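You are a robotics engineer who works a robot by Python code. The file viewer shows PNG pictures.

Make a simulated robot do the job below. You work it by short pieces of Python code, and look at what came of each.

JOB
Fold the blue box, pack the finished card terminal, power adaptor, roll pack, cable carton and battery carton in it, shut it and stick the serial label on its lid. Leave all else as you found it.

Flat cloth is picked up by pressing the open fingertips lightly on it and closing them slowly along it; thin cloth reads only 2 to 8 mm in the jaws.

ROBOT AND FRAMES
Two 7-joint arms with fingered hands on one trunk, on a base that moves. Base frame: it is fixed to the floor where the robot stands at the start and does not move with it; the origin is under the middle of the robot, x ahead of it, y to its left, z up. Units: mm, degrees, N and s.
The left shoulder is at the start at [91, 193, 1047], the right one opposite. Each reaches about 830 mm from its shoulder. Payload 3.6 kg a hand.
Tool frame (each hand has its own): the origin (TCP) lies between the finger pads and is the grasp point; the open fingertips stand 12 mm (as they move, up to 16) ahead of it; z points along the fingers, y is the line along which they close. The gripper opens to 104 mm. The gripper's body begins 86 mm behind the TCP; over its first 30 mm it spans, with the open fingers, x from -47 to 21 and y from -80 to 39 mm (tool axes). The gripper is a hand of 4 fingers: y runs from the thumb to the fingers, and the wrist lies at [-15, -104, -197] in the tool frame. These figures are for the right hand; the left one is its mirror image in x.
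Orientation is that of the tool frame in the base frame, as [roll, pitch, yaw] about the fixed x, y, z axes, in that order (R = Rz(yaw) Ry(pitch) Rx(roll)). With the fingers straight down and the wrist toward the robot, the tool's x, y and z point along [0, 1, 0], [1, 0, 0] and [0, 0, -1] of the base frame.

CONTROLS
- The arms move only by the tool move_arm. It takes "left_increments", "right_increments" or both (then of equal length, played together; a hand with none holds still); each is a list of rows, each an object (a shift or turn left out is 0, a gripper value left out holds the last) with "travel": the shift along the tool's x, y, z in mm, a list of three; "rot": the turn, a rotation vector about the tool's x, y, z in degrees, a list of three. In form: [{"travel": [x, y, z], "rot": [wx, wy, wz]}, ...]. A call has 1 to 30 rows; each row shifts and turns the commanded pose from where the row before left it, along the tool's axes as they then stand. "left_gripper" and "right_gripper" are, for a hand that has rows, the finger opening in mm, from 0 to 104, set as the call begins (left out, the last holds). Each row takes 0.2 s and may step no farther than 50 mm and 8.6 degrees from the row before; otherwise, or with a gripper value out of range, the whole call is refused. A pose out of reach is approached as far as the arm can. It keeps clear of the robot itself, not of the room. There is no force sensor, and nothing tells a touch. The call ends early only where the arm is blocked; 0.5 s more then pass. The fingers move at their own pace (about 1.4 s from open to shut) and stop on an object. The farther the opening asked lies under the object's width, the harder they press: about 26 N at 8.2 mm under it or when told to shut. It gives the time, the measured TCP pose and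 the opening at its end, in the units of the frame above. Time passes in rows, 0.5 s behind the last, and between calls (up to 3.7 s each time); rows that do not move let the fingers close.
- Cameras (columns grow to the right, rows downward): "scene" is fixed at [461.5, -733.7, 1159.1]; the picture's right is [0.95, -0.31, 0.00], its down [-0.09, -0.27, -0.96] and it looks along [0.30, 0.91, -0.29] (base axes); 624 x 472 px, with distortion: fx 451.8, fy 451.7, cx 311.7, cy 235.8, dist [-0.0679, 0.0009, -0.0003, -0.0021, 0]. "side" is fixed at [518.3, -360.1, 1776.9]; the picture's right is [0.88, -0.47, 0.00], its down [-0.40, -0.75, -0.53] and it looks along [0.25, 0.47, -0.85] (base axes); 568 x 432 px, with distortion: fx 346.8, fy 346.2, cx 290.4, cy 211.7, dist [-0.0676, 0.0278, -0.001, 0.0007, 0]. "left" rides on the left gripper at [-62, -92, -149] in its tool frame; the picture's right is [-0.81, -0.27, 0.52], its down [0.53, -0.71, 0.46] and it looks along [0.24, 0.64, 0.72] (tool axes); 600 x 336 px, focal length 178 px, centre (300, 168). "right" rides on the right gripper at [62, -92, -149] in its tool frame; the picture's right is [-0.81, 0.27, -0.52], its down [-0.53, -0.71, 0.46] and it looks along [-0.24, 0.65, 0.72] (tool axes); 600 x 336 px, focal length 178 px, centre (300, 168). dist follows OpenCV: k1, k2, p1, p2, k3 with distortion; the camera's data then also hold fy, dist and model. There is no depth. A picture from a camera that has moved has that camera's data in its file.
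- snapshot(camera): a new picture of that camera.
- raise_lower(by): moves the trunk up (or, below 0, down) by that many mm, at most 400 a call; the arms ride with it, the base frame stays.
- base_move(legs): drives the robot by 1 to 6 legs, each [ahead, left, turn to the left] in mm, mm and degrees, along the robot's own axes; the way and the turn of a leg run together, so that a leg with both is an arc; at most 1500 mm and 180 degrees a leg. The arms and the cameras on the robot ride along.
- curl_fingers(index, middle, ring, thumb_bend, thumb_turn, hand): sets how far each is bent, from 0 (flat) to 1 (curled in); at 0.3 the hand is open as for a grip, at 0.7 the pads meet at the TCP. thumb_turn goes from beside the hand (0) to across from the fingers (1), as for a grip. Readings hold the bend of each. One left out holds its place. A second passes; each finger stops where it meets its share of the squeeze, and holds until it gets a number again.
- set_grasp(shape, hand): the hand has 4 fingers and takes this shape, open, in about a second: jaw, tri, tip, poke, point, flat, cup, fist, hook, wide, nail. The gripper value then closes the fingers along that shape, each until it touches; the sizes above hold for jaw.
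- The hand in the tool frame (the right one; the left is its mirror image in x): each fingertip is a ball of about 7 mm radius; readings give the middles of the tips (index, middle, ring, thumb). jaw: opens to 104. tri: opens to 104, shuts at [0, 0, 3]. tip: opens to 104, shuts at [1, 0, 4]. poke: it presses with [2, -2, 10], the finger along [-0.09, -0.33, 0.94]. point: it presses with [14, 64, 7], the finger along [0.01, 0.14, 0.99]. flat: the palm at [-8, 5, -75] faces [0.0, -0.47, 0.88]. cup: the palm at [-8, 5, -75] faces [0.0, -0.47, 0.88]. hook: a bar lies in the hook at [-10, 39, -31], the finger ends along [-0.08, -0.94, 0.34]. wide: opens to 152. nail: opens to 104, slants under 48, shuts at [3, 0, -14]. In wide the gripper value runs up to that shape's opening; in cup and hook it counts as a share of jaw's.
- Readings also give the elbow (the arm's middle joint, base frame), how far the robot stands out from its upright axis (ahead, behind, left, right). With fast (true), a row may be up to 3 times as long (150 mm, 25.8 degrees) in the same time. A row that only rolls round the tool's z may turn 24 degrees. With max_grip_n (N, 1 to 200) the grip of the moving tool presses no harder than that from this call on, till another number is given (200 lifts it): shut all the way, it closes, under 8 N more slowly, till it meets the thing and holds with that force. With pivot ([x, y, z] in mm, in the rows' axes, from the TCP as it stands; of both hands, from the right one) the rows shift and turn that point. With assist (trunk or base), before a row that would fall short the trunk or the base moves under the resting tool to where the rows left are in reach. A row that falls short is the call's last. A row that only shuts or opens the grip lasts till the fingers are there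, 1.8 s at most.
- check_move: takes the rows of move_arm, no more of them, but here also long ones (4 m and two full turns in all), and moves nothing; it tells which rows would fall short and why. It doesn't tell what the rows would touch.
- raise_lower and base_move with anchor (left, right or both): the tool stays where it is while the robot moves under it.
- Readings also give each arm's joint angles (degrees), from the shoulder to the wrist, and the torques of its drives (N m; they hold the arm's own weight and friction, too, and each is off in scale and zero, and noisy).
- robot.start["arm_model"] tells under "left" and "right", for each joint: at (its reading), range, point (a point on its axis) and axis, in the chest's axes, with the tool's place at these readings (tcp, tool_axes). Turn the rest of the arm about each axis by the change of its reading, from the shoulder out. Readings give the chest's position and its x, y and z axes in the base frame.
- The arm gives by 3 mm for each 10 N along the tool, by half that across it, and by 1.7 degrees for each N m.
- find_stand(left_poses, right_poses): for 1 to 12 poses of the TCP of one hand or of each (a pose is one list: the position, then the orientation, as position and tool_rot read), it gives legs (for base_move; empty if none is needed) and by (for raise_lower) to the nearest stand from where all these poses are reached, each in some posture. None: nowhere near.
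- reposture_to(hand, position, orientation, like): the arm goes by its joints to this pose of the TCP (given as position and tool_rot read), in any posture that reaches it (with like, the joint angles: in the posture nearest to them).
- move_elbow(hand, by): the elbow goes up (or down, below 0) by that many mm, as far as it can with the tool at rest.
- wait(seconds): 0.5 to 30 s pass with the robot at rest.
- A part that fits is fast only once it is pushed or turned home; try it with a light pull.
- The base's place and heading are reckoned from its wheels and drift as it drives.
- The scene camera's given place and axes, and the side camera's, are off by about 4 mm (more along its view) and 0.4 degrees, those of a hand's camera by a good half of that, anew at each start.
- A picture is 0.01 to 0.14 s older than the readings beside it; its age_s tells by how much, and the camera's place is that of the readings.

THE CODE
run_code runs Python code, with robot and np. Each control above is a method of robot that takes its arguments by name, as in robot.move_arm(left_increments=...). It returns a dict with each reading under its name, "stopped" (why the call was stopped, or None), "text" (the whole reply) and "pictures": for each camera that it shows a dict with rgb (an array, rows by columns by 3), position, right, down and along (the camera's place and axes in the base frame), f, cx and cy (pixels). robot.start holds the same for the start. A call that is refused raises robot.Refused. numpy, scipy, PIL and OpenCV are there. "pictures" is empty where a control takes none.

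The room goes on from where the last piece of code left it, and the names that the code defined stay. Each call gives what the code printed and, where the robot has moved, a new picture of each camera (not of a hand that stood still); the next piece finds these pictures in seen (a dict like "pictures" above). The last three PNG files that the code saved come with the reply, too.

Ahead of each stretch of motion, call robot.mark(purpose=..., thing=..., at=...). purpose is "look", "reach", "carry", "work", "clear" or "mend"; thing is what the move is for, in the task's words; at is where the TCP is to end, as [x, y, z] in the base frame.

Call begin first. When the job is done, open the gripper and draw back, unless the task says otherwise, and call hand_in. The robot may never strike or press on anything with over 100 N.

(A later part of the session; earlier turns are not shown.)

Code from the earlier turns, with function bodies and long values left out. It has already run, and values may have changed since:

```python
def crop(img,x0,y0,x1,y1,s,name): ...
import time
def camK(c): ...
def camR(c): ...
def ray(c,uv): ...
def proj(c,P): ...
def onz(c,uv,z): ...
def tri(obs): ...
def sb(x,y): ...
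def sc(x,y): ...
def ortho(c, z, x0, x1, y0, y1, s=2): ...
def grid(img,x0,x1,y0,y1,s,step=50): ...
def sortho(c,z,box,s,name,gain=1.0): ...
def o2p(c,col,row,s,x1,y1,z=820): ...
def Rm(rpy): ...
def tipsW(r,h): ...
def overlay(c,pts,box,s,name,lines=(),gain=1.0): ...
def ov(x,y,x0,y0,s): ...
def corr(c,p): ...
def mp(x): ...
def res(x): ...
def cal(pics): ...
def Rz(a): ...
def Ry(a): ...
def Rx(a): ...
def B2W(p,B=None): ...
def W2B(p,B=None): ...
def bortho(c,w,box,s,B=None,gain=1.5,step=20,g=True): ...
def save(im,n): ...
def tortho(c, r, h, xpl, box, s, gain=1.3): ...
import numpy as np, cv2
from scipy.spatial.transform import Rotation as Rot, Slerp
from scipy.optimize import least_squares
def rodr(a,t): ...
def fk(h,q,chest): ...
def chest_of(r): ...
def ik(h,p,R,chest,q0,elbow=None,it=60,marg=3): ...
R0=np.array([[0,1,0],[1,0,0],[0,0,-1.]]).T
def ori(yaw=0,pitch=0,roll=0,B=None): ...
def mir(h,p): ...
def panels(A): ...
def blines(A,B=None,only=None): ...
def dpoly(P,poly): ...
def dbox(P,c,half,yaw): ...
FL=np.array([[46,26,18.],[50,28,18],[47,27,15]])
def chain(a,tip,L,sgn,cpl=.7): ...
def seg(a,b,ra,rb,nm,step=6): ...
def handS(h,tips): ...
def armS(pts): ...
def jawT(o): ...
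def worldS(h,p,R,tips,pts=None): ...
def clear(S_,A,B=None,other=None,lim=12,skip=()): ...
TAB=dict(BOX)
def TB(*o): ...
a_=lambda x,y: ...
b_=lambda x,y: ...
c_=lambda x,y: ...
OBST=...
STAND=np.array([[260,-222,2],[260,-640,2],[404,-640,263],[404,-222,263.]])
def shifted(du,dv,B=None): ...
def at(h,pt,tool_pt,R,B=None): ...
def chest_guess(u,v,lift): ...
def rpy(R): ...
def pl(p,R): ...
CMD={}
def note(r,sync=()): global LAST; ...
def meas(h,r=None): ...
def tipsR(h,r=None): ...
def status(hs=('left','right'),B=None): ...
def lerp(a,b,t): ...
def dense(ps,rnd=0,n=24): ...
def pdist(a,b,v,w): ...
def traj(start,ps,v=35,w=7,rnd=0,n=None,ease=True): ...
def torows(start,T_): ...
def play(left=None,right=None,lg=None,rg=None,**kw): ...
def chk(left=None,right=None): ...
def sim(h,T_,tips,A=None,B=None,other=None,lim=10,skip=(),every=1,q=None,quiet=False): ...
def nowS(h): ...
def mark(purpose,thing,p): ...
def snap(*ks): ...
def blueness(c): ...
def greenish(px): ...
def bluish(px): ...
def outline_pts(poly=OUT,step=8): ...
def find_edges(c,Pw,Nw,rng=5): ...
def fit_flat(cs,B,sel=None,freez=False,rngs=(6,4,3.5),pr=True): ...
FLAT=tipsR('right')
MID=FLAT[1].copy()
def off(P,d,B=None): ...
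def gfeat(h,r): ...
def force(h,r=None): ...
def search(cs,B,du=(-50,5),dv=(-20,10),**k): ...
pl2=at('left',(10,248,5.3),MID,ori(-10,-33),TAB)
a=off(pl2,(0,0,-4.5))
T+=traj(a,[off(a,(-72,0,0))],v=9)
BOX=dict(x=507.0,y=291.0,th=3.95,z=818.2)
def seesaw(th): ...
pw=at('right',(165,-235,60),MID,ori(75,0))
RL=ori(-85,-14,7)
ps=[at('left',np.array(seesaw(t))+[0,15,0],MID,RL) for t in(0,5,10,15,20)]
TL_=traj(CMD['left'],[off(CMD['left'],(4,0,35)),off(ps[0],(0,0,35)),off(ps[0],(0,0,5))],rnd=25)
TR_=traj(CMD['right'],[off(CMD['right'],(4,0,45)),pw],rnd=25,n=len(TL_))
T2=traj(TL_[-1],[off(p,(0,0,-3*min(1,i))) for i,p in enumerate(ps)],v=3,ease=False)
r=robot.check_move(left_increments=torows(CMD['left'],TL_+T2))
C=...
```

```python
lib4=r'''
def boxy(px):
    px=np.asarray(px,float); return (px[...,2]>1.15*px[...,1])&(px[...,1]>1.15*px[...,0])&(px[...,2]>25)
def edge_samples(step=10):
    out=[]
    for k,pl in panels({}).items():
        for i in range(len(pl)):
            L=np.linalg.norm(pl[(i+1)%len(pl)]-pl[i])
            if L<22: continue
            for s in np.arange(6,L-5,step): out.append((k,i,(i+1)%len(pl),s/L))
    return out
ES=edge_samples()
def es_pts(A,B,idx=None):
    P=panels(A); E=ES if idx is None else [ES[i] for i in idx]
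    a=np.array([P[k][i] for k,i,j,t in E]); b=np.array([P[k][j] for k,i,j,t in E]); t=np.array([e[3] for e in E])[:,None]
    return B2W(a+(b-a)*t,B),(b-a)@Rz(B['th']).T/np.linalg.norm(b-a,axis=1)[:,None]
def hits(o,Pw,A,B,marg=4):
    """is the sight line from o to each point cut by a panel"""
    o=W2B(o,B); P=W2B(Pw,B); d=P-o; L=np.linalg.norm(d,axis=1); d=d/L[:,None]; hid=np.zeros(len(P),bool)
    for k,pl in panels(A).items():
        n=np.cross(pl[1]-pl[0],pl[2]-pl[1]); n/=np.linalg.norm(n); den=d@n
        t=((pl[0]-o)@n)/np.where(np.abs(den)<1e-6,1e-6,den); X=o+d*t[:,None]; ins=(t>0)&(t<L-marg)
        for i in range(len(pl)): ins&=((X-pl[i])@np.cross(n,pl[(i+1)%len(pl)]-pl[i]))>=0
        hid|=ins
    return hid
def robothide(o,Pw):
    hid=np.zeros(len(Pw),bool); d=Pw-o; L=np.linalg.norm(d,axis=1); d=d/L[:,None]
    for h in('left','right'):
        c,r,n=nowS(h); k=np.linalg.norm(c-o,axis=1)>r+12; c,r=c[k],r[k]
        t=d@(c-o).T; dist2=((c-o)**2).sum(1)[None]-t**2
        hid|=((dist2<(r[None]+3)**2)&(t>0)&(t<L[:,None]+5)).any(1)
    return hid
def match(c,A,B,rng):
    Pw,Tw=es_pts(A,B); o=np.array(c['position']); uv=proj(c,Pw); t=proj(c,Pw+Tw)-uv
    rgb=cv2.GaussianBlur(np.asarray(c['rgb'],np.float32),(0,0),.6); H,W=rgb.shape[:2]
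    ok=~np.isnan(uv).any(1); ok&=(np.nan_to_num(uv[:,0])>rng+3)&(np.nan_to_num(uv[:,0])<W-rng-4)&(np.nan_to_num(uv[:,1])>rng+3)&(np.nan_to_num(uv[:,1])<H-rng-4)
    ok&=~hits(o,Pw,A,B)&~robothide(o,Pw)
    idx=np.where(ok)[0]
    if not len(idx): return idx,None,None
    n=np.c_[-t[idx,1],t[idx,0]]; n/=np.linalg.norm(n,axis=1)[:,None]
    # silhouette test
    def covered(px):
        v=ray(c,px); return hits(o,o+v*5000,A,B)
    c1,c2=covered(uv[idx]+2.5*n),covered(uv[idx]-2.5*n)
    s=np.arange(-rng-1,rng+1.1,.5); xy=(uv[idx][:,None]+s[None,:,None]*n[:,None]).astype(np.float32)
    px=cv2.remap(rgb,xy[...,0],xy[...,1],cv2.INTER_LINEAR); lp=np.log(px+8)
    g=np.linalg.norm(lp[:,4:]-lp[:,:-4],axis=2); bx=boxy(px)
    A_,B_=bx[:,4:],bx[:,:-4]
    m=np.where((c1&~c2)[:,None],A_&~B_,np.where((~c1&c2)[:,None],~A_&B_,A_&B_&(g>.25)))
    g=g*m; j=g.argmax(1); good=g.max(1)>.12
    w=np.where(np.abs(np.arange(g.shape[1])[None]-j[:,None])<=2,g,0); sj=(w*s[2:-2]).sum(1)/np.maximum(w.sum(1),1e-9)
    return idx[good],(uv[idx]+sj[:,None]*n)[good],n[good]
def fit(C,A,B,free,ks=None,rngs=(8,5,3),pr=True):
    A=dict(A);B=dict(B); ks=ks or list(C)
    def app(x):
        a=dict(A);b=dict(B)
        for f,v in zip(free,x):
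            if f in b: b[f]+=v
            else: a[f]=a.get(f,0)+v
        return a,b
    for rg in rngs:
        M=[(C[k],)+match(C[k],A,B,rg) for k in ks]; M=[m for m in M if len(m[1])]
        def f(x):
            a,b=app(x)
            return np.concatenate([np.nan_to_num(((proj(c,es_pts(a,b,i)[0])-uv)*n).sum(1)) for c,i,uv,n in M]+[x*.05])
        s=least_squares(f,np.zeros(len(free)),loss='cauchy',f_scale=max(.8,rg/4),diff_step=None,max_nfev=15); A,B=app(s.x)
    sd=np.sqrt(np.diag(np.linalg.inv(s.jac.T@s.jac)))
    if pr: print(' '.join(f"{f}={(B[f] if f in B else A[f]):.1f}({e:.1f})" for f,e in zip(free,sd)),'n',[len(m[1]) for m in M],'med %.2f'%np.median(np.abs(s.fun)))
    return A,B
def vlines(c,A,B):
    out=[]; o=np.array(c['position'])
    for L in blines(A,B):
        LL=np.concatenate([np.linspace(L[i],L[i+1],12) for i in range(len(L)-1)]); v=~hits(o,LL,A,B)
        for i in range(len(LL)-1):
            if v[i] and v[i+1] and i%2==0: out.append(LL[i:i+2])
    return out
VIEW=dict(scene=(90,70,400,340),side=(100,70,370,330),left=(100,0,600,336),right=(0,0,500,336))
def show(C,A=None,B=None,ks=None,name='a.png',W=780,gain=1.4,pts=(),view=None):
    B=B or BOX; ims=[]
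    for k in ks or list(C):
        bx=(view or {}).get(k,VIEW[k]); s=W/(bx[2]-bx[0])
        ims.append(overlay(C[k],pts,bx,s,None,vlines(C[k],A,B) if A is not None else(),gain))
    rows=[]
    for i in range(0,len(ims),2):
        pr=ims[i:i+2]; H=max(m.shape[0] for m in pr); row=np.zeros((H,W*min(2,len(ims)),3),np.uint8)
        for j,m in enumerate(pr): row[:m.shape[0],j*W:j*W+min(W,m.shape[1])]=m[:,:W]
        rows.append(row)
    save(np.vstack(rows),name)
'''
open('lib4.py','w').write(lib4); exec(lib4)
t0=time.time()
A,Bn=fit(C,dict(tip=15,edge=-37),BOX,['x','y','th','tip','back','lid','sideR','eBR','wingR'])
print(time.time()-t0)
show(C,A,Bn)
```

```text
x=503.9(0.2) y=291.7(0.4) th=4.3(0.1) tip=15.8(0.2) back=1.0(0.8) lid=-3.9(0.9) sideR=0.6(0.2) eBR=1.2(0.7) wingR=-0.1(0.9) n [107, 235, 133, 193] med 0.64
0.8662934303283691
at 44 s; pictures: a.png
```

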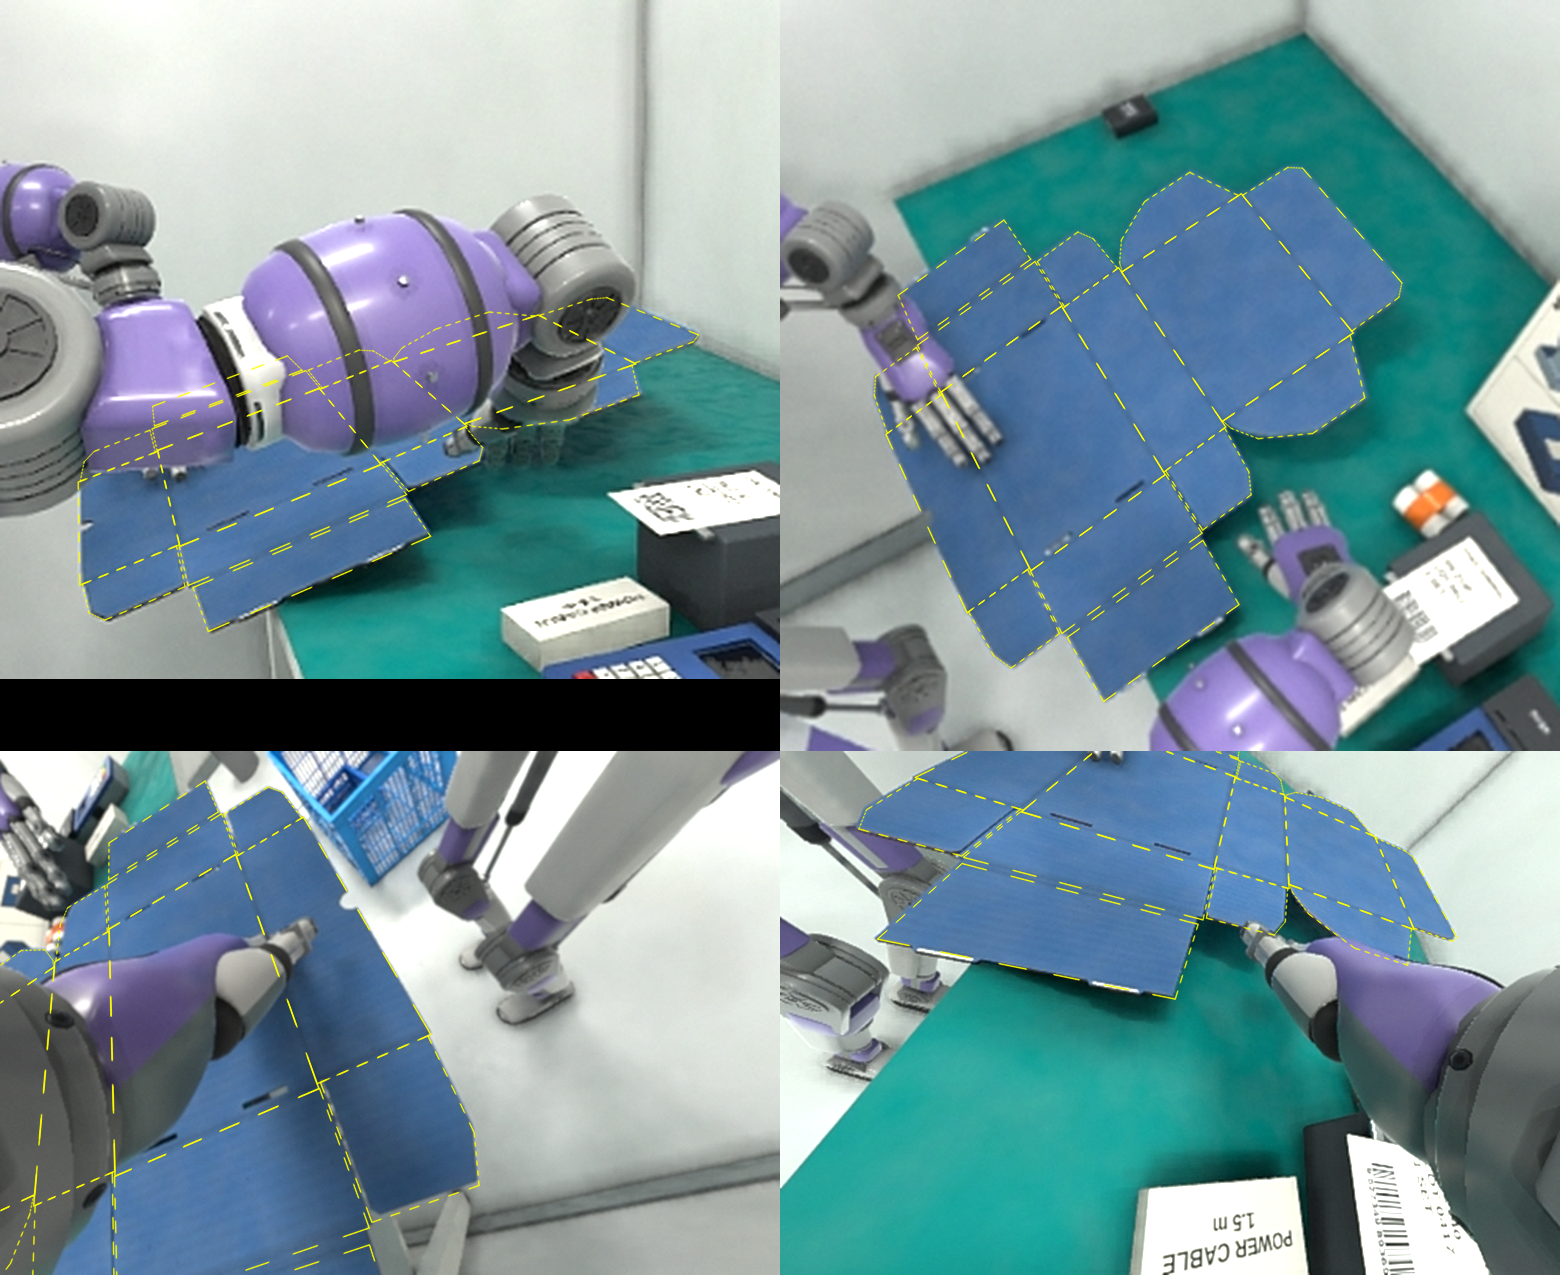

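```python
BOX=dict(x=505.0,y=291.0,th=4.1,z=818.2); Atip=dict(tip=15.8,edge=-36,lid=-3,back=0)
def oriB(yaw=0,pitch=0,roll=0): return Rz(yaw)@Rx(roll)@Ry(-pitch)@R0
def atB(h,pt,tp,Rb,B=None):
    B=B or BOX; R=Rz(B['th'])@Rb; return at(h,pt,tp,R,B)
def backpose(phi,r=150,v=-90,yaw=78,s=14,roll=0,gap=9,o=(86.5,0,1.5)):
    W=Ry(-phi); return atB('right',np.array(o)+W@[r,v,-gap],MID,W@oriB(yaw,38-s,roll))
def tippose(**k): return backpose(13.5,o=(-36+122.5*np.cos(np.radians(15.8)),0,35),**k)
pe=tippose(v=-205,gap=34); pi_=tippose(gap=34)
T=traj(CMD['right'],[pe,pi_],rnd=25,v=25)
q=sim('right',T,FLAT,Atip,every=1,lim=14)
print('arc')
for phi in(20,35,50,65,80,95,110,125):
    f=np.clip((phi-20)/50,0,1)
    for roll in(0,):
        P_=backpose(phi,yaw=78+12*f,roll=roll)
        print(phi,end=' '); q=sim('right',[P_],FLAT,dict(back=phi),q=q,lim=14)
ph=at('left',(35,-10,10.3),MID,ori(-25,0)); sim('left',[ph],FLAT,dict(back=125),other=worldS('right',*P_,FLAT),lim=30)
```

```text
0 e0 [ 53  30 -10  76  69 -89 -70] 
1 e0 [ 54  29 -11  70  74 -84 -77] 
2 e0 [ 56  28 -13  62  79 -80 -86] label/palm:12
3 e0 [ 60  26 -15  51  85 -77 -97] label/palm:-7 printer/palm:-4
4 e0 [  66   23  -18   34   92  -76 -111] label/flange:-26 printer/palm:-19
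5 e1 [  76   18  -19   11   96  -76 -126] label/flange:-35 printer/palm:-26 cable/cam:6
6 e0 [  71   18  -21   20   98  -74 -121] label/flange:-37 printer/flange:-20 cable/cam:5
7 e0 [  68   18  -22   29   98  -71 -116] label/wrist:-35 printer/flange:-18
8 e0 [  66   17  -23   34   97  -68 -113] label/wrist:-35 printer/wrist:-15 wingR/ring1:9
9 e0 [  65   15  -24   37   96  -65 -110] label/wrist:-30 printer/wrist:-15 wingR/palm:2
10 e0 [  64   15  -25   38   96  -65 -109] label/wrist:-25 printer/wrist:-15 wingR/palm:-1
arc
20 0 e0 [  61   16  -24   45   97  -62 -113] label/wrist:-21 wingR/middle2:-10 lid/middle2:-8 printer/wrist:-5 back/thumb3:1 eBR/thumb3:1
35 0 e0 [  56   19  -22   58   98  -59 -120] wingR/middle2:-10 lid/middle2:-8 label/wrist:2 eBR/thumb3:4 back/thumb3:6
50 0 e0 [  50   22  -19   71   98  -57 -129] wingR/middle2:-10 lid/middle2:-8 eBR/thumb3:8 back/thumb3:10
65 0 e0 [  44   24  -16   84   98  -54 -138] wingR/middle2:-10 lid/middle2:-8 eBR/thumb3:11
80 0 e0 [  36   26  -13   95  102  -50 -152] wingR/middle2:-10 lid/middle2:-8 eBR/thumb3:12
95 0 e0 [  26   13    1  101   98  -60 -169] wingR/middle2:-10 lid/middle2:-8 eBR/thumb3:12
110 0 e102 [  10   11    2  111   97  -60 -169] wingR/middle2:-10 lid/middle2:-8 eBR/thumb3:12
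125 0 e177 [  -3   11    3  120   97  -60 -169] wingR/middle2:-10 lid/middle2:-8 eBR/thumb3:12
0 e0 [  5  29 -21 136  12 -70  12] base/middle3:-0 table/middle3:3 back/ring3:23 tuck/wrist:30
at 44 s; pictures: none, as the robot has not moved
```

```python
FL[1]=[49.5,27.5,17]; FL[0]=[46,24,17]; FL[2]=[45,26,16]
def mind(h,P_,tips,A,keys,B=None):
    c,r,n=worldS(h,*P_,tips); Pb=W2B(c,B); pl=panels(A); best=(1e9,)
    for k in keys:
        d=dpoly(Pb,pl[k])-r; i=d.argmin()
        if d[i]<best[0]: best=(d[i],k,n[i])
    return best
def tangent(f,h,tips,A,keys,g0=90):
    g=g0
    for _ in range(40):
        d=mind(h,f(g),tips,A,keys)
        if abs(d[0])<.2: break
        g-=d[0]*.9
    return g,d
BK=['back','lid','wingR','eBR']
pe=tippose(r=152,v=-215,gap=50,s=27,yaw=78); pi_=tippose(r=152,v=-100,gap=54,s=27,yaw=78)
g,d=tangent(lambda g:tippose(r=152,v=-100,gap=g,s=27,yaw=78),'right',FLAT,Atip,BK); print(g,d)
pc=tippose(r=152,v=-100,gap=g,s=27,yaw=78)
T=traj(CMD['right'],[pe,pi_,pc],rnd=25,v=25)
q=sim('right',T,FLAT,Atip,every=1,lim=14)
def arcpose(phi):
    s=np.interp(phi,[25,45,70,130],[27,22,12,12]); yaw=np.interp(phi,[25,70],[78,85]); roll=np.interp(phi,[45,130],[0,60]); v=np.interp(phi,[45,100],[-100,-70]); r=np.interp(phi,[45,130],[152,160])
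    f=lambda g:backpose(phi,r=r,v=v,yaw=yaw,s=s,roll=roll,gap=g)
    g,d=tangent(f,'right',FLAT,dict(back=phi),BK,140); return f(g),g,d
for phi in(22,35,50,65,80,95,110,125):
    P_,g,d=arcpose(phi); print(phi,'%.0f'%g,end=' '); q=sim('right',[P_],FLAT,dict(back=phi),q=q,lim=14)
```

```text
56.48829381277033 (np.float64(0.07153019222446488), 'wingR', np.str_('palm'))
0 e0 [ 53  30 -10  77  68 -90 -69] 
1 e0 [ 54  29 -11  71  70 -85 -75] 
2 e0 [ 56  28 -13  65  73 -81 -82] 
3 e0 [ 59  27 -15  57  76 -77 -90] printer/palm:2 label/palm:3
4 e0 [ 62  25 -17  48  80 -74 -98] label/palm:-13 printer/palm:-9
5 e0 [  64   23  -19   44   82  -71 -102] label/flange:-16 printer/palm:-16 table/index3:9
6 e0 [ 63  22 -20  46  81 -69 -99] printer/palm:-11 label/flange:-10 table/index3:8
7 e0 [ 62  20 -21  49  80 -67 -96] printer/flange:-3 label/flange:-1 table/index3:8
8 e0 [ 62  19 -22  51  78 -66 -94] label/wrist:4 table/index3:7 printer/flange:8 wingR/ring1:12
9 e0 [ 61  17 -23  52  77 -64 -91] wingR/palm:1 table/index3:6 label/wrist:10
10 e0 [ 61  16 -24  51  77 -63 -91] wingR/palm:0 table/index3:3 label/wrist:11
22 59 0 e0 [  60   16  -24   50   81  -56 -102] table/index3:-11 label/wrist:-5 wingR/palm:0 printer/wrist:4
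35 54 0 e0 [  54   19  -22   60   86  -52 -112] wingR/palm:0 label/wrist:8
50 46 0 e0 [  51   21  -20   68   94  -52 -124] wingR/palm:0
65 39 0 e0 [  50   22  -19   73   99  -57 -129] wingR/palm:0
80 39 0 e0 [  45   23  -17   83  100  -57 -129] wingR/palm:0 lid/thumb3:10
95 42 0 e0 [  39   25  -15   93   98  -55 -129] wingR/palm:0 lid/thumb3:2
110 48 0 e0 [  33   26  -13  102   98  -54 -131] wingR/thumb3:0 lid/thumb3:0
125 54 0 e0 [  26   27  -11  108   99  -53 -136] wingR/thumb3:0 lid/thumb3:1
at 44 s; pictures: none, as the robot has not moved
```

```python
lib5=r'''
def alld(c,r,A,B=None,other=None,skip=()):
    out={}
    if A is not None:
        Pb=W2B(c,B)
        for k,pl in panels(A).items():
            if k not in skip: out[k]=dpoly(Pb,pl)-r
    P0_=W2B(c,TAB)
    for k,(cc,hf,yw) in OBST.items():
        if k not in skip: out[k]=dbox(P0_,np.array(cc,float),np.array(hf,float),yw)-r
    if 'stand' not in skip: out['stand']=dpoly(P0_,STAND)-r
    if other is not None: out['other']=(np.linalg.norm(c[:,None]-other[0][None],axis=2)-other[1][None]).min(1)-r-10
    return out
def optpath(h,ps,tips,A,B=None,other=None,marg=10,m={},skip=(),n=7,tp=(0,40,-10),wr=2.2,it=25):
    """smooth path through free space from ps[0] to ps[-1], seeded by ps; gives the poses behind the first"""
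    c,r,_=handS(h,tips); k=np.arange(len(r))%2==0; k[r>20]=True
    for t in mir(h,tips): k[np.linalg.norm(c-t,axis=1).argmin()]=True
    c,r=c[k],r[k]; tp=mir(h,tp)
    if other is not None: other=(other[0][::2],other[1][::2]+2)
    S0=[ps[0]]+traj(ps[0],ps[1:],n=n,ease=False)
    def poses(x):
        x=x.reshape(-1,6); out=[S0[0]]
        for (p,R),d in zip(S0[1:-1],x):
            R2=Rot.from_rotvec(np.radians(d[3:])).as_matrix()@R; out.append((p+R@tp+d[:3]-R2@tp,R2))
        return out+[S0[-1]]
    def f(x):
        P=poses(x); X=np.array([p+R@tp for p,R in P]); W_=np.array([np.degrees(Rot.from_matrix(b[1]@a[1].T).as_rotvec()) for a,b in zip(P[:-1],P[1:])])*wr
        V=np.c_[np.diff(X,axis=0),W_]
        Q=[lerp(a,b,t) for a,b in zip(P[:-1],P[1:]) for t in(.5,1)][:-1]
        cc=np.concatenate([c@R.T+p for p,R in Q]); D_=alld(cc,np.tile(r,len(Q)),A,B,other,skip)
        pen=np.max([m.get(k,marg)-d for k,d in D_.items()],axis=0).clip(0).reshape(len(Q),-1)
        return np.r_[V.ravel()*.3,np.diff(V,axis=0).ravel()*.3,np.sqrt((pen**4).sum(1)**.5+1e-9)*4]
    s=least_squares(f,np.zeros(6*(n-1)),max_nfev=it,diff_step=None,x_scale=5.)
    return poses(s.x)[1:]
'''
open('lib5.py','w').write(lib5); exec(lib5)
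A22=dict(tip=22,edge=-36,lid=-3)
def tippose(tip=22,**k): return backpose(tip-2,o=(-36+122.5*np.cos(np.radians(tip)),0,122.5*np.sin(np.radians(tip))+1.5),**k)
kw=dict(r=150,v=-105,s=22,yaw=75)
g,d=tangent(lambda g:tippose(gap=g,**kw),'right',FLAT,A22,BK); print(g,d)
pc=tippose(gap=g,**kw); pi_=tippose(gap=g+6,**kw)
sim('right',[pi_,pc],FLAT,A22,lim=25)
mid=at('right',(205,-190,45),MID,ori(55,5))
t0=time.time(); Pe=optpath('right',[CMD['right'],mid,pi_],FLAT,A22,marg=7,m=dict(label=16,printer=14,cable=12)); print(time.time()-t0)
TE=traj(CMD['right'],Pe+[pc],v=22,w=6); q=sim('right',TE,FLAT,A22,lim=14); chk(right=TE)
for p,R in TE: print(W2B(p+R@MID),end='')
```

```text
44.15845695452679 (np.float64(0.06054600460009496), 'wingR', np.str_('ring1'))
0 e0 [ 55  20 -21  63  83 -59 -94] wingR/palm:5 innerR/cam:15 label/wrist:15 eBR/thumb1:21
1 e0 [ 54  20 -21  64  82 -59 -92] wingR/ring1:0 eBR/thumb1:17 innerR/cam:19 label/wrist:21
7.479104042053223
0 e0 [ 52  30 -10  79  68 -90 -68] 
1 e0 [ 52  29 -11  77  68 -86 -70] 
2 e0 [ 52  28 -12  75  69 -82 -73] 
3 e0 [ 52  26 -14  73  71 -77 -76] eBR/thumb3:8
4 e0 [ 52  25 -15  72  72 -73 -79] eBR/thumb3:7
5 e0 [ 53  24 -17  70  74 -69 -82] eBR/thumb2:9
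6 e0 [ 53  23 -18  68  77 -66 -85] eBR/thumb2:13
7 e0 [ 54  21 -20  66  79 -62 -89] wingR/ring1:9
8 e0 [ 55  20 -21  63  82 -59 -93] wingR/palm:6
9 e0 [ 54  20 -21  64  82 -59 -92] wingR/ring1:0
right check: every row is in reach
right fingertips at the last pose, as now bent (base frame): [[724.0, 196.0, 867.0], [746.0, 203.0, 876.0], [764.0, 190.0, 884.0], [684.0, 159.0, 866.0]]
[ 171.5 -228.7   57.9][ 181.5 -215.    53.6][ 191.1 -201.1   49.7][ 200.1 -186.6   46.9][ 208.  -170.9   46.1][ 215.2 -154.6   46.7][ 222.  -138.2   48.1][ 228.7 -121.9   49.8][ 235.3 -105.9   51.5][ 233.6 -105.    57.2]
at 44 s; pictures: scene, side
```

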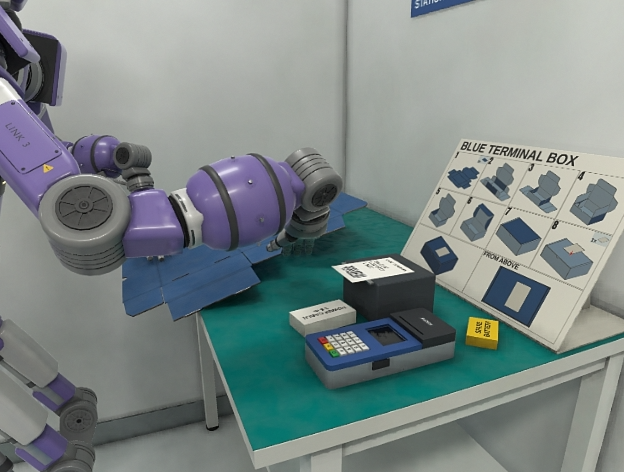

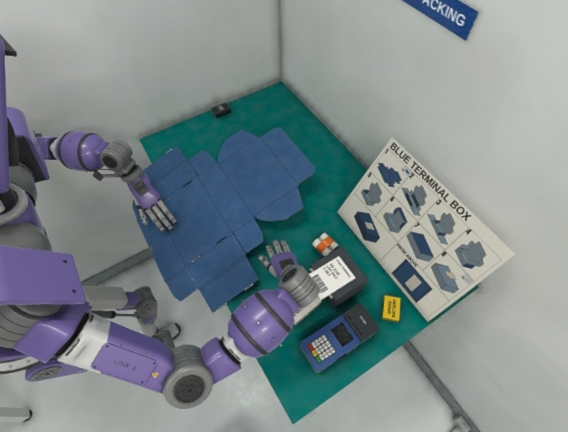

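```python
def rotabout(P,o,Rb,B=None):
    B=B or BOX; Q=Rz(B['th'])@Rb@Rz(B['th']).T; o=B2W(o,B); return (o+Q@(P[0]-o),Q@P[1])
pL=rotabout(CMD['left'],(-36,0,0),Ry(-6.2))
TL_=traj(CMD['left'],[pL],w=2,ease=False); chk(left=TL_)
mark('work','blue box',pL); play(left=TL_)
C=snap(); A,Bn=fit(C,A22,BOX,['x','y','th','tip','back','lid'])
if 20.5<A['tip']<25 and abs(Bn['x']-BOX['x'])<6:
    mark('reach','blue box',pc); play(right=TE); status()
    C=snap(); A,Bn=fit(C,A,Bn,['x','y','th','tip','back','lid','wingR'])
show(C,A,Bn)
```

```text
left check: every row is in reach
left fingertips at the last pose, as now bent (base frame): [[404.0, 306.0, 810.0], [428.0, 301.0, 810.0], [446.0, 312.0, 820.0], [364.0, 333.0, 834.0]]
x=504.6(0.2) y=293.0(0.4) th=4.2(0.1) tip=23.7(0.2) back=-0.7(0.7) lid=-3.0(0.7) n [93, 227, 119, 203] med 0.61
left tcp [-96.3 119.7  -3.9] meas-cmd [-1.4 -1.5  3. ] rot [-0.5 -0.2 -0.1] flat open 0.0 bend [0.0, 0.0, 0.0, 0.32, 0.0]
   tips [[-99.1, 19.8, -5.7], [-75.6, 13.4, -5.6], [-56.9, 22.8, 5.2], [-138.5, 49.8, 18.5]] tool [[11.6, 96.6, -23.0], [-10.7, 105.9, -19.9], [-32.1, 97.0, -24.0], [41.7, 56.9, -46.8]]
   q [  3  56 -14 135  50 -64 -46] tq [2.73, 7.17, 4.78, 3.13, 0.14, 0.31, 0.3] elbow [-512.9  359.8  226.7]
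right tcp [ 217.  -195.5    1.3] meas-cmd [0.  0.3 0.5] rot [-0.1  0.  -0.1] flat open 0.0 bend [0.0, 0.0, 0.0, 0.32, 0.0]
   tips [[211.9, -110.1, 50.1], [233.3, -104.6, 58.4], [251.0, -119.0, 66.8], [169.3, -144.7, 48.3]] tool [[10.7, 95.3, -22.4], [-10.0, 106.3, -19.7], [-32.6, 98.3, -23.9], [40.9, 56.6, -46.8]]
   q [ 54  19 -19  65  80 -60 -92] tq [12.39, 2.35, 3.83, 3.85, 0.78, 0.05, 0.08] elbow [-300.6 -373.9  162.7]
t 48.1 chest [-496.1  -90.3  412.4] bow 22.6 base [129.5, 174.8, 4.2]
x=504.2(0.2) y=291.5(0.3) th=4.2(0.1) tip=25.0(0.1) back=-3.4(0.5) lid=-2.1(0.5) wingR=-0.4(0.8) n [123, 207, 131, 175] med 0.66
at 48 s; pictures: scene, right, left, side, a.png
```

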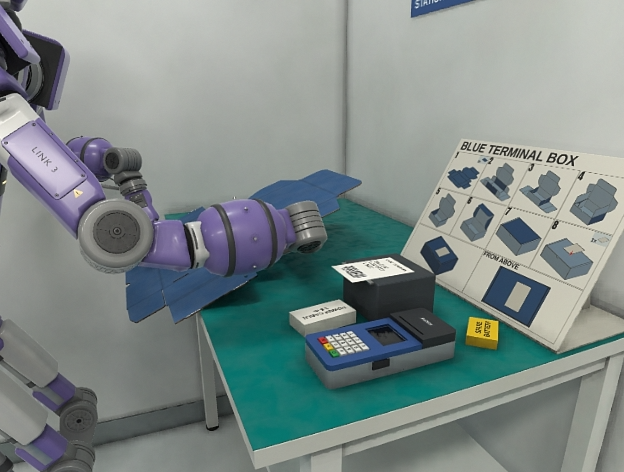

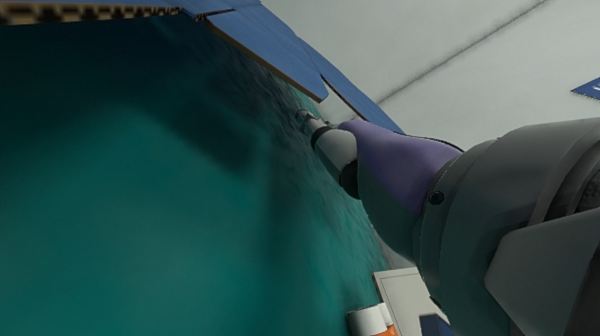

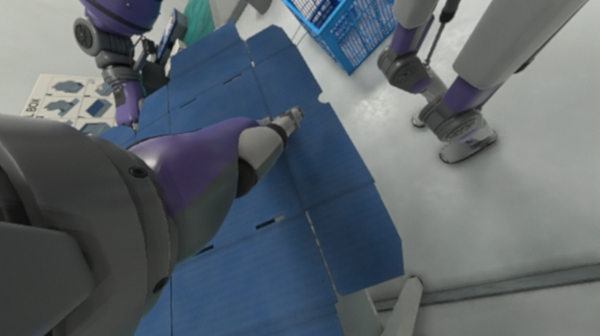

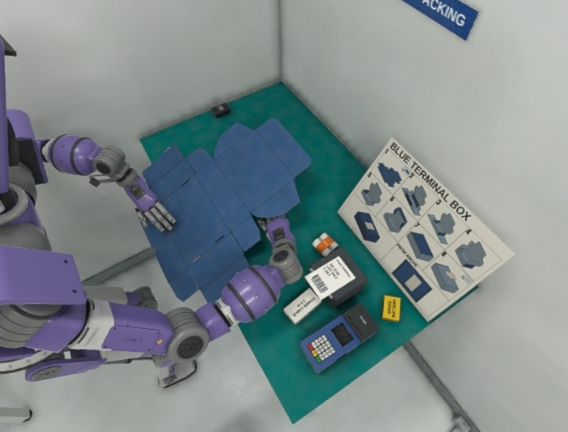

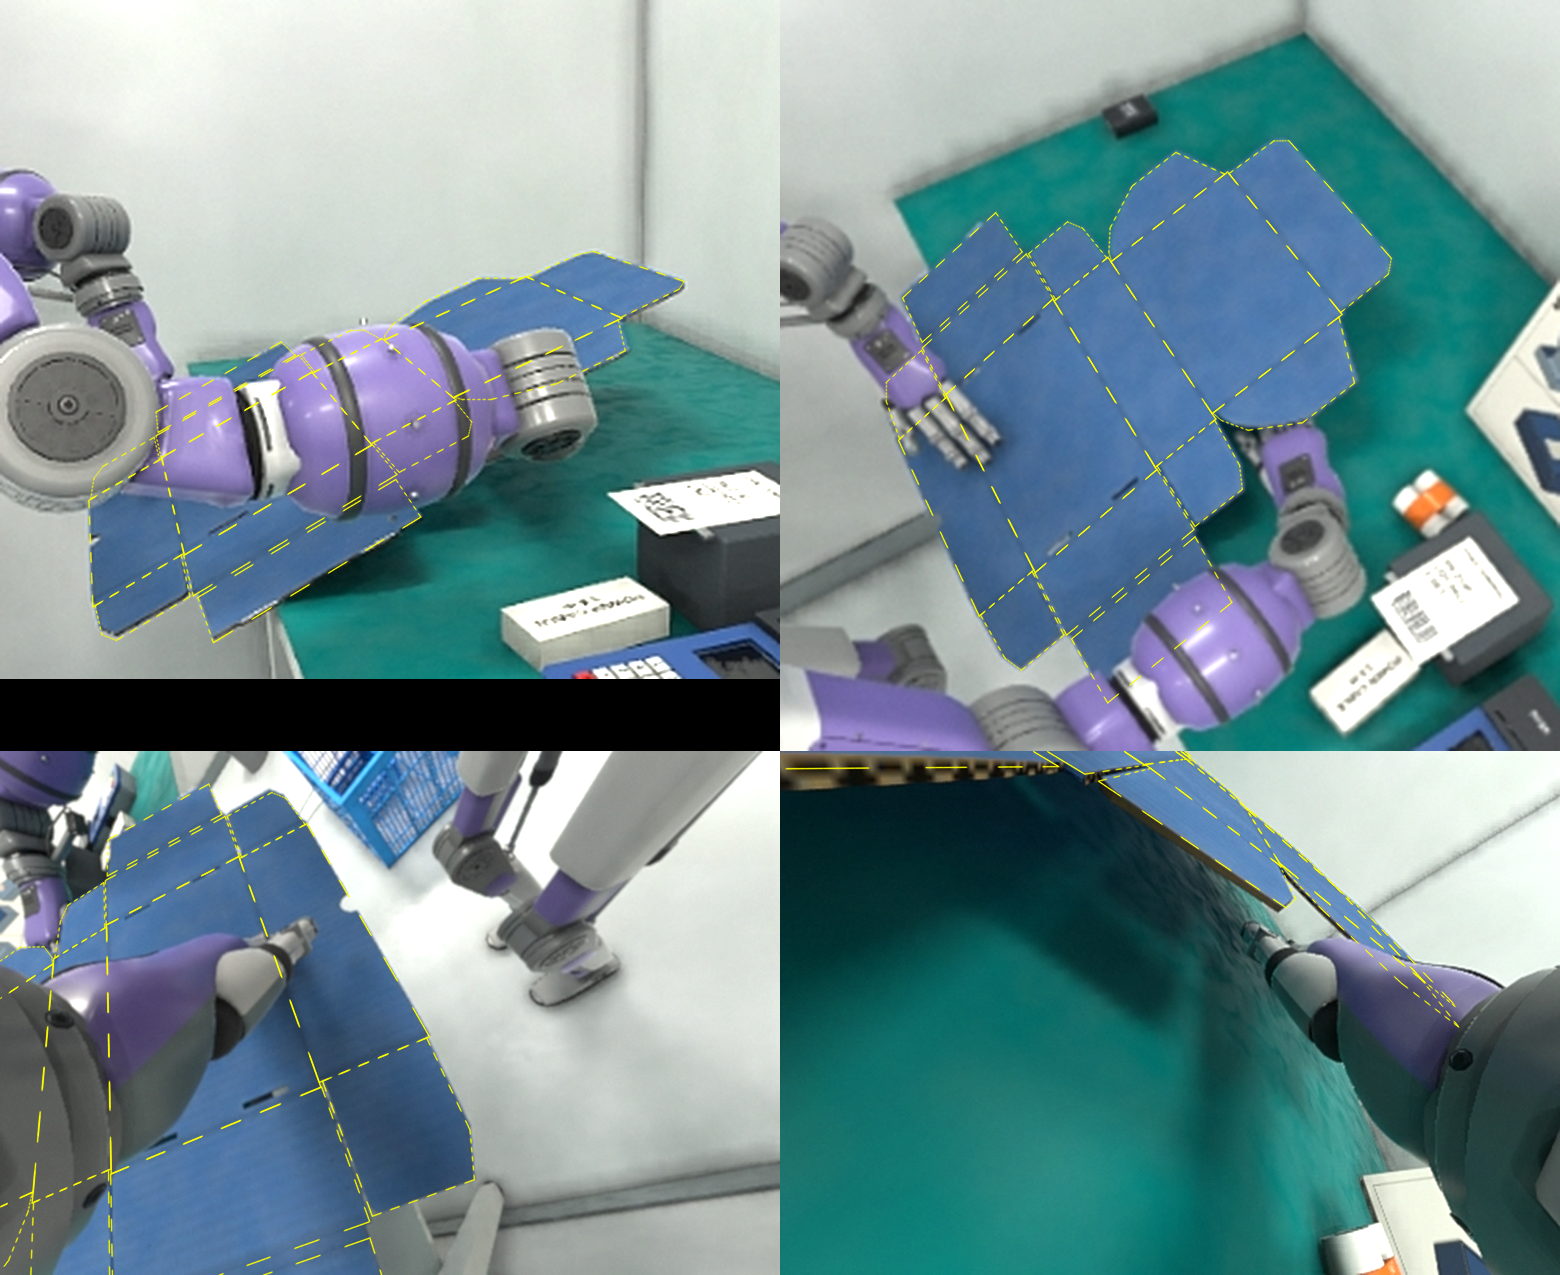

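```python
BOX=dict(x=504.5,y=291.5,th=4.15,z=818.2)
def arcpose(phi,bend=0):
    s=np.interp(phi,[38,55,80,130],[22,18,12,12]); yaw=np.interp(phi,[38,80],[77,85]); roll=np.interp(phi,[38,130],[14,62]); v=np.interp(phi,[45,100],[-105,-70]); r=np.interp(phi,[45,130],[152,160])
    f=lambda g:backpose(phi,r=r,v=v,yaw=yaw,s=s,roll=roll,gap=g)
    g,d=tangent(f,'right',FLAT,dict(back=phi),BK,140); return f(g),g,d
ARC={ph_:arcpose(ph_)[0] for ph_ in range(40,141,5)}
q=None
for ph_ in range(40,141,10):
    print(ph_,W2B(ARC[ph_][0]+ARC[ph_][1]@MID),end=' '); q=sim('right',[ARC[ph_]],FLAT,dict(back=ph_),q=q,lim=20)
RH=ori(-28,0)
def onbase(th,u=35,v=-10,h=10.3):
    t=np.radians(th); return at('left',(-36+(u+36)*np.cos(t)-h*np.sin(t),v,(u+36)*np.sin(t)+h*np.cos(t)),MID,RH)
m1=lerp(CMD['left'],onbase(23,h=16),.02); m1=off(m1,(0,0,11))
TL1=traj(CMD['left'],[m1,onbase(23,h=16)],rnd=10,v=30,w=8)
sim('left',TL1,FLAT,dict(tip=22,edge=-36),every=2,lim=15)
ph=onbase(0); phd=off(ph,(0,0,-15))
TL2=traj(TL1[-1],[onbase(22),off(onbase(11),(0,0,-5)),phd],v=7,rnd=5)
TR2=traj(CMD['right'],[ARC[42-2]],n=len(TL2))
for i,P_ in enumerate(TR2):
    f=(i+1)/len(TR2); print(i,clear(worldS('right',*P_,FLAT),dict(tip=22*(1-f),edge=-36,back=40*f),lim=20))
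chk(left=TL1+TL2,right=TR2+[ARC[k] for k in range(45,126,5)])
```

```text
40 [ 230.6 -105.    66.3] 0 e0 [  56   20  -21   59   90  -60 -105] wingR/middle1:0 label/wrist:7 eBR/thumb3:16
50 [ 215.3 -101.8   92.5] 0 e0 [  54   21  -20   64   93  -61 -108] wingR/palm:0 eBR/thumb3:15 lid/index2:17
60 [201.  -95.5 112.5] 0 e0 [  53   21  -19   68   95  -62 -112] wingR/palm:0 lid/thumb3:19 eBR/thumb3:20
70 [179.8 -89.1 131.8] 0 e0 [  51   22  -18   74   96  -62 -115] wingR/palm:0 lid/thumb3:14
80 [154.7 -82.7 147.2] 0 e0 [  48   23  -17   80   97  -62 -117] wingR/thumb3:0 lid/thumb3:8
90 [131.8 -76.4 157.7] 0 e0 [  44   24  -16   88   96  -60 -118] wingR/thumb3:0 lid/thumb3:4
100 [106.9 -70.  164.7] 0 e0 [  39   25  -15   95   95  -58 -120] wingR/thumb3:0 lid/thumb3:0
110 [ 80.6 -70.  167.6] 0 e0 [  34   26  -13  101   96  -57 -124] wingR/thumb3:0 lid/thumb3:1
120 [ 53.5 -70.  166.1] 0 e0 [  29   26  -12  106   97  -55 -129] wingR/thumb3:0 lid/thumb3:1
130 [ 26.4 -70.  159.9] 0 e0 [  23   27  -11  110   98  -53 -136] wingR/thumb3:0 lid/thumb3:1
140 [ -0.2 -70.  147.1] 0 e0 [  17   27  -10  112  104  -50 -152] wingR/thumb3:0 lid/thumb3:1
0 e0 [  1  29   3 136  45 -87 -63] base/middle3:3 table/ring3:13 front/index3:13
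2 e0 [  1  29  -1 138  41 -82 -45] base/middle3:5 table/middle3:9
4 e0 [  1  29  -6 140  34 -78 -26] base/middle3:6
6 e3 [  3  30 -12 141  25 -76  -6] base/middle3:7
8 e6 [  5  30 -17 141  18 -75   8] base/middle3:7
0 wingR/ring1:4 eBR/thumb1:15
1 wingR/ring1:3 eBR/thumb1:14 label/wrist:18
2 wingR/ring1:3 eBR/thumb1:14 label/wrist:17
3 wingR/middle1:2 eBR/thumb2:13 label/wrist:15
4 wingR/middle1:2 eBR/thumb2:13 label/wrist:13
5 wingR/middle1:1 label/wrist:11 eBR/thumb2:13
6 wingR/middle1:1 label/wrist:9 eBR/thumb2:14
7 wingR/middle1:0 label/wrist:8 eBR/thumb3:15
8 wingR/middle1:0 label/wrist:7 eBR/thumb3:16
left check: every row is in reach
left fingertips at the last pose, as now bent (base frame): [[520.0, 268.0, 819.0], [538.0, 285.0, 814.0], [539.0, 308.0, 819.0], [473.0, 257.0, 842.0]]
right check: every row is in reach
right fingertips at the last pose, as now bent (base frame): [[544.0, 214.0, 961.0], [549.0, 224.0, 983.0], [559.0, 215.0, 1002.0], [531.0, 169.0, 932.0]]
at 48 s; pictures: scene, side
```

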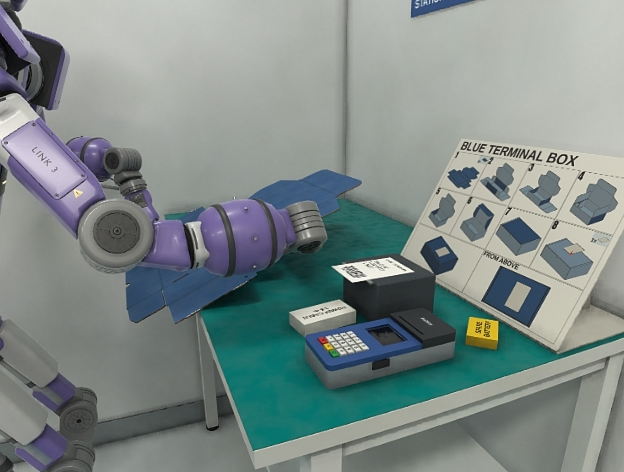

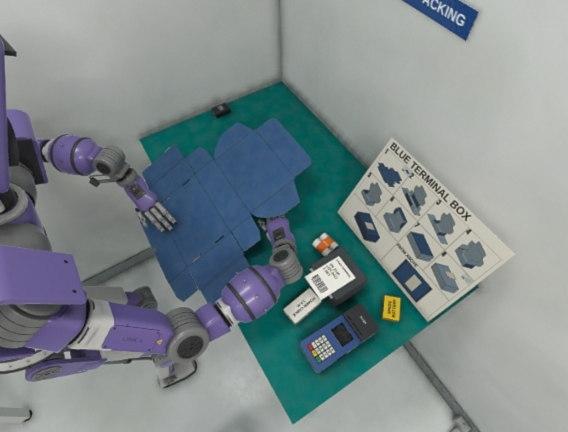

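```python
RH=ori(-40,0)
TL1=traj(CMD['left'],[m1,onbase(23,h=16)],rnd=10,v=30,w=8)
ph=onbase(0); phd=off(ph,(0,0,-15))
TL2=traj(TL1[-1],[onbase(22),off(onbase(11),(0,0,-5)),phd],v=7,rnd=5)
TR2=traj(CMD['right'],[ARC[45]],n=len(TL2))
mark('work','blue box',phd)
play(left=TL1+TL2,right=[CMD['right']]*len(TL1)+TR2); status(); print(force('left'),force('right'))
C=snap(); A,Bn=fit(C,dict(back=45,tip=0,edge=-36),BOX,['x','y','th','tip','back','lid','wingR'],rngs=(12,8,5,3))
show(C,A,Bn)
```

```text
left tcp [-53.1  49.1 -17.5] meas-cmd [-0.2 -1.2  6. ] rot [-1.4 -2.  -0.3] flat open 0.0 bend [0.0, 0.0, 0.0, 0.32, 0.0]
   tips [[12.3, -21.6, 9.5], [36.0, -12.0, 10.2], [42.2, 11.9, 10.7], [-38.2, -18.4, 31.5]] tool [[11.6, 96.6, -23.0], [-11.0, 108.5, -23.1], [-33.3, 97.8, -24.0], [41.7, 56.9, -46.8]]
   q [  3  32 -12 130  33 -63 -13] tq [0.63, 4.29, 2.61, 1.09, -0.18, -0.52, 0.33] elbow [-540.   259.1  143. ]
right tcp [ 224.  -193.7   16. ] meas-cmd [ 0.4 -0.3 -1.5] rot [-0.2 -0.1 -0.1] flat open 0.0 bend [0.01, 0.0, 0.0, 0.32, 0.0]
   tips [[202.9, -113.1, 65.3], [223.9, -105.3, 78.8], [240.4, -118.4, 89.2], [164.7, -150.8, 57.8]] tool [[11.9, 93.7, -21.2], [-11.0, 106.2, -19.1], [-32.6, 98.3, -23.9], [41.3, 56.3, -47.1]]
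   q [  54   18  -16   62   87  -63 -107] tq [15.12, 1.77, 3.33, 5.36, 1.57, -0.04, 0.18] elbow [-297.  -371.7  163.8]
t 52.0 chest [-496.4  -90.3  412.2] bow 22.6 base [129.5, 174.7, 4.2]
[-4.   0.9  9.4] [ 1.4  0.5 -1.3]
x=505.6(0.1) y=292.0(0.6) th=5.0(0.0) tip=1.0(0.2) back=34.3(0.7) lid=5.0(0.8) wingR=16.6(1.2) n [118, 204, 117, 153] med 0.61
at 52 s; pictures: scene, right, left, side, a.png
```

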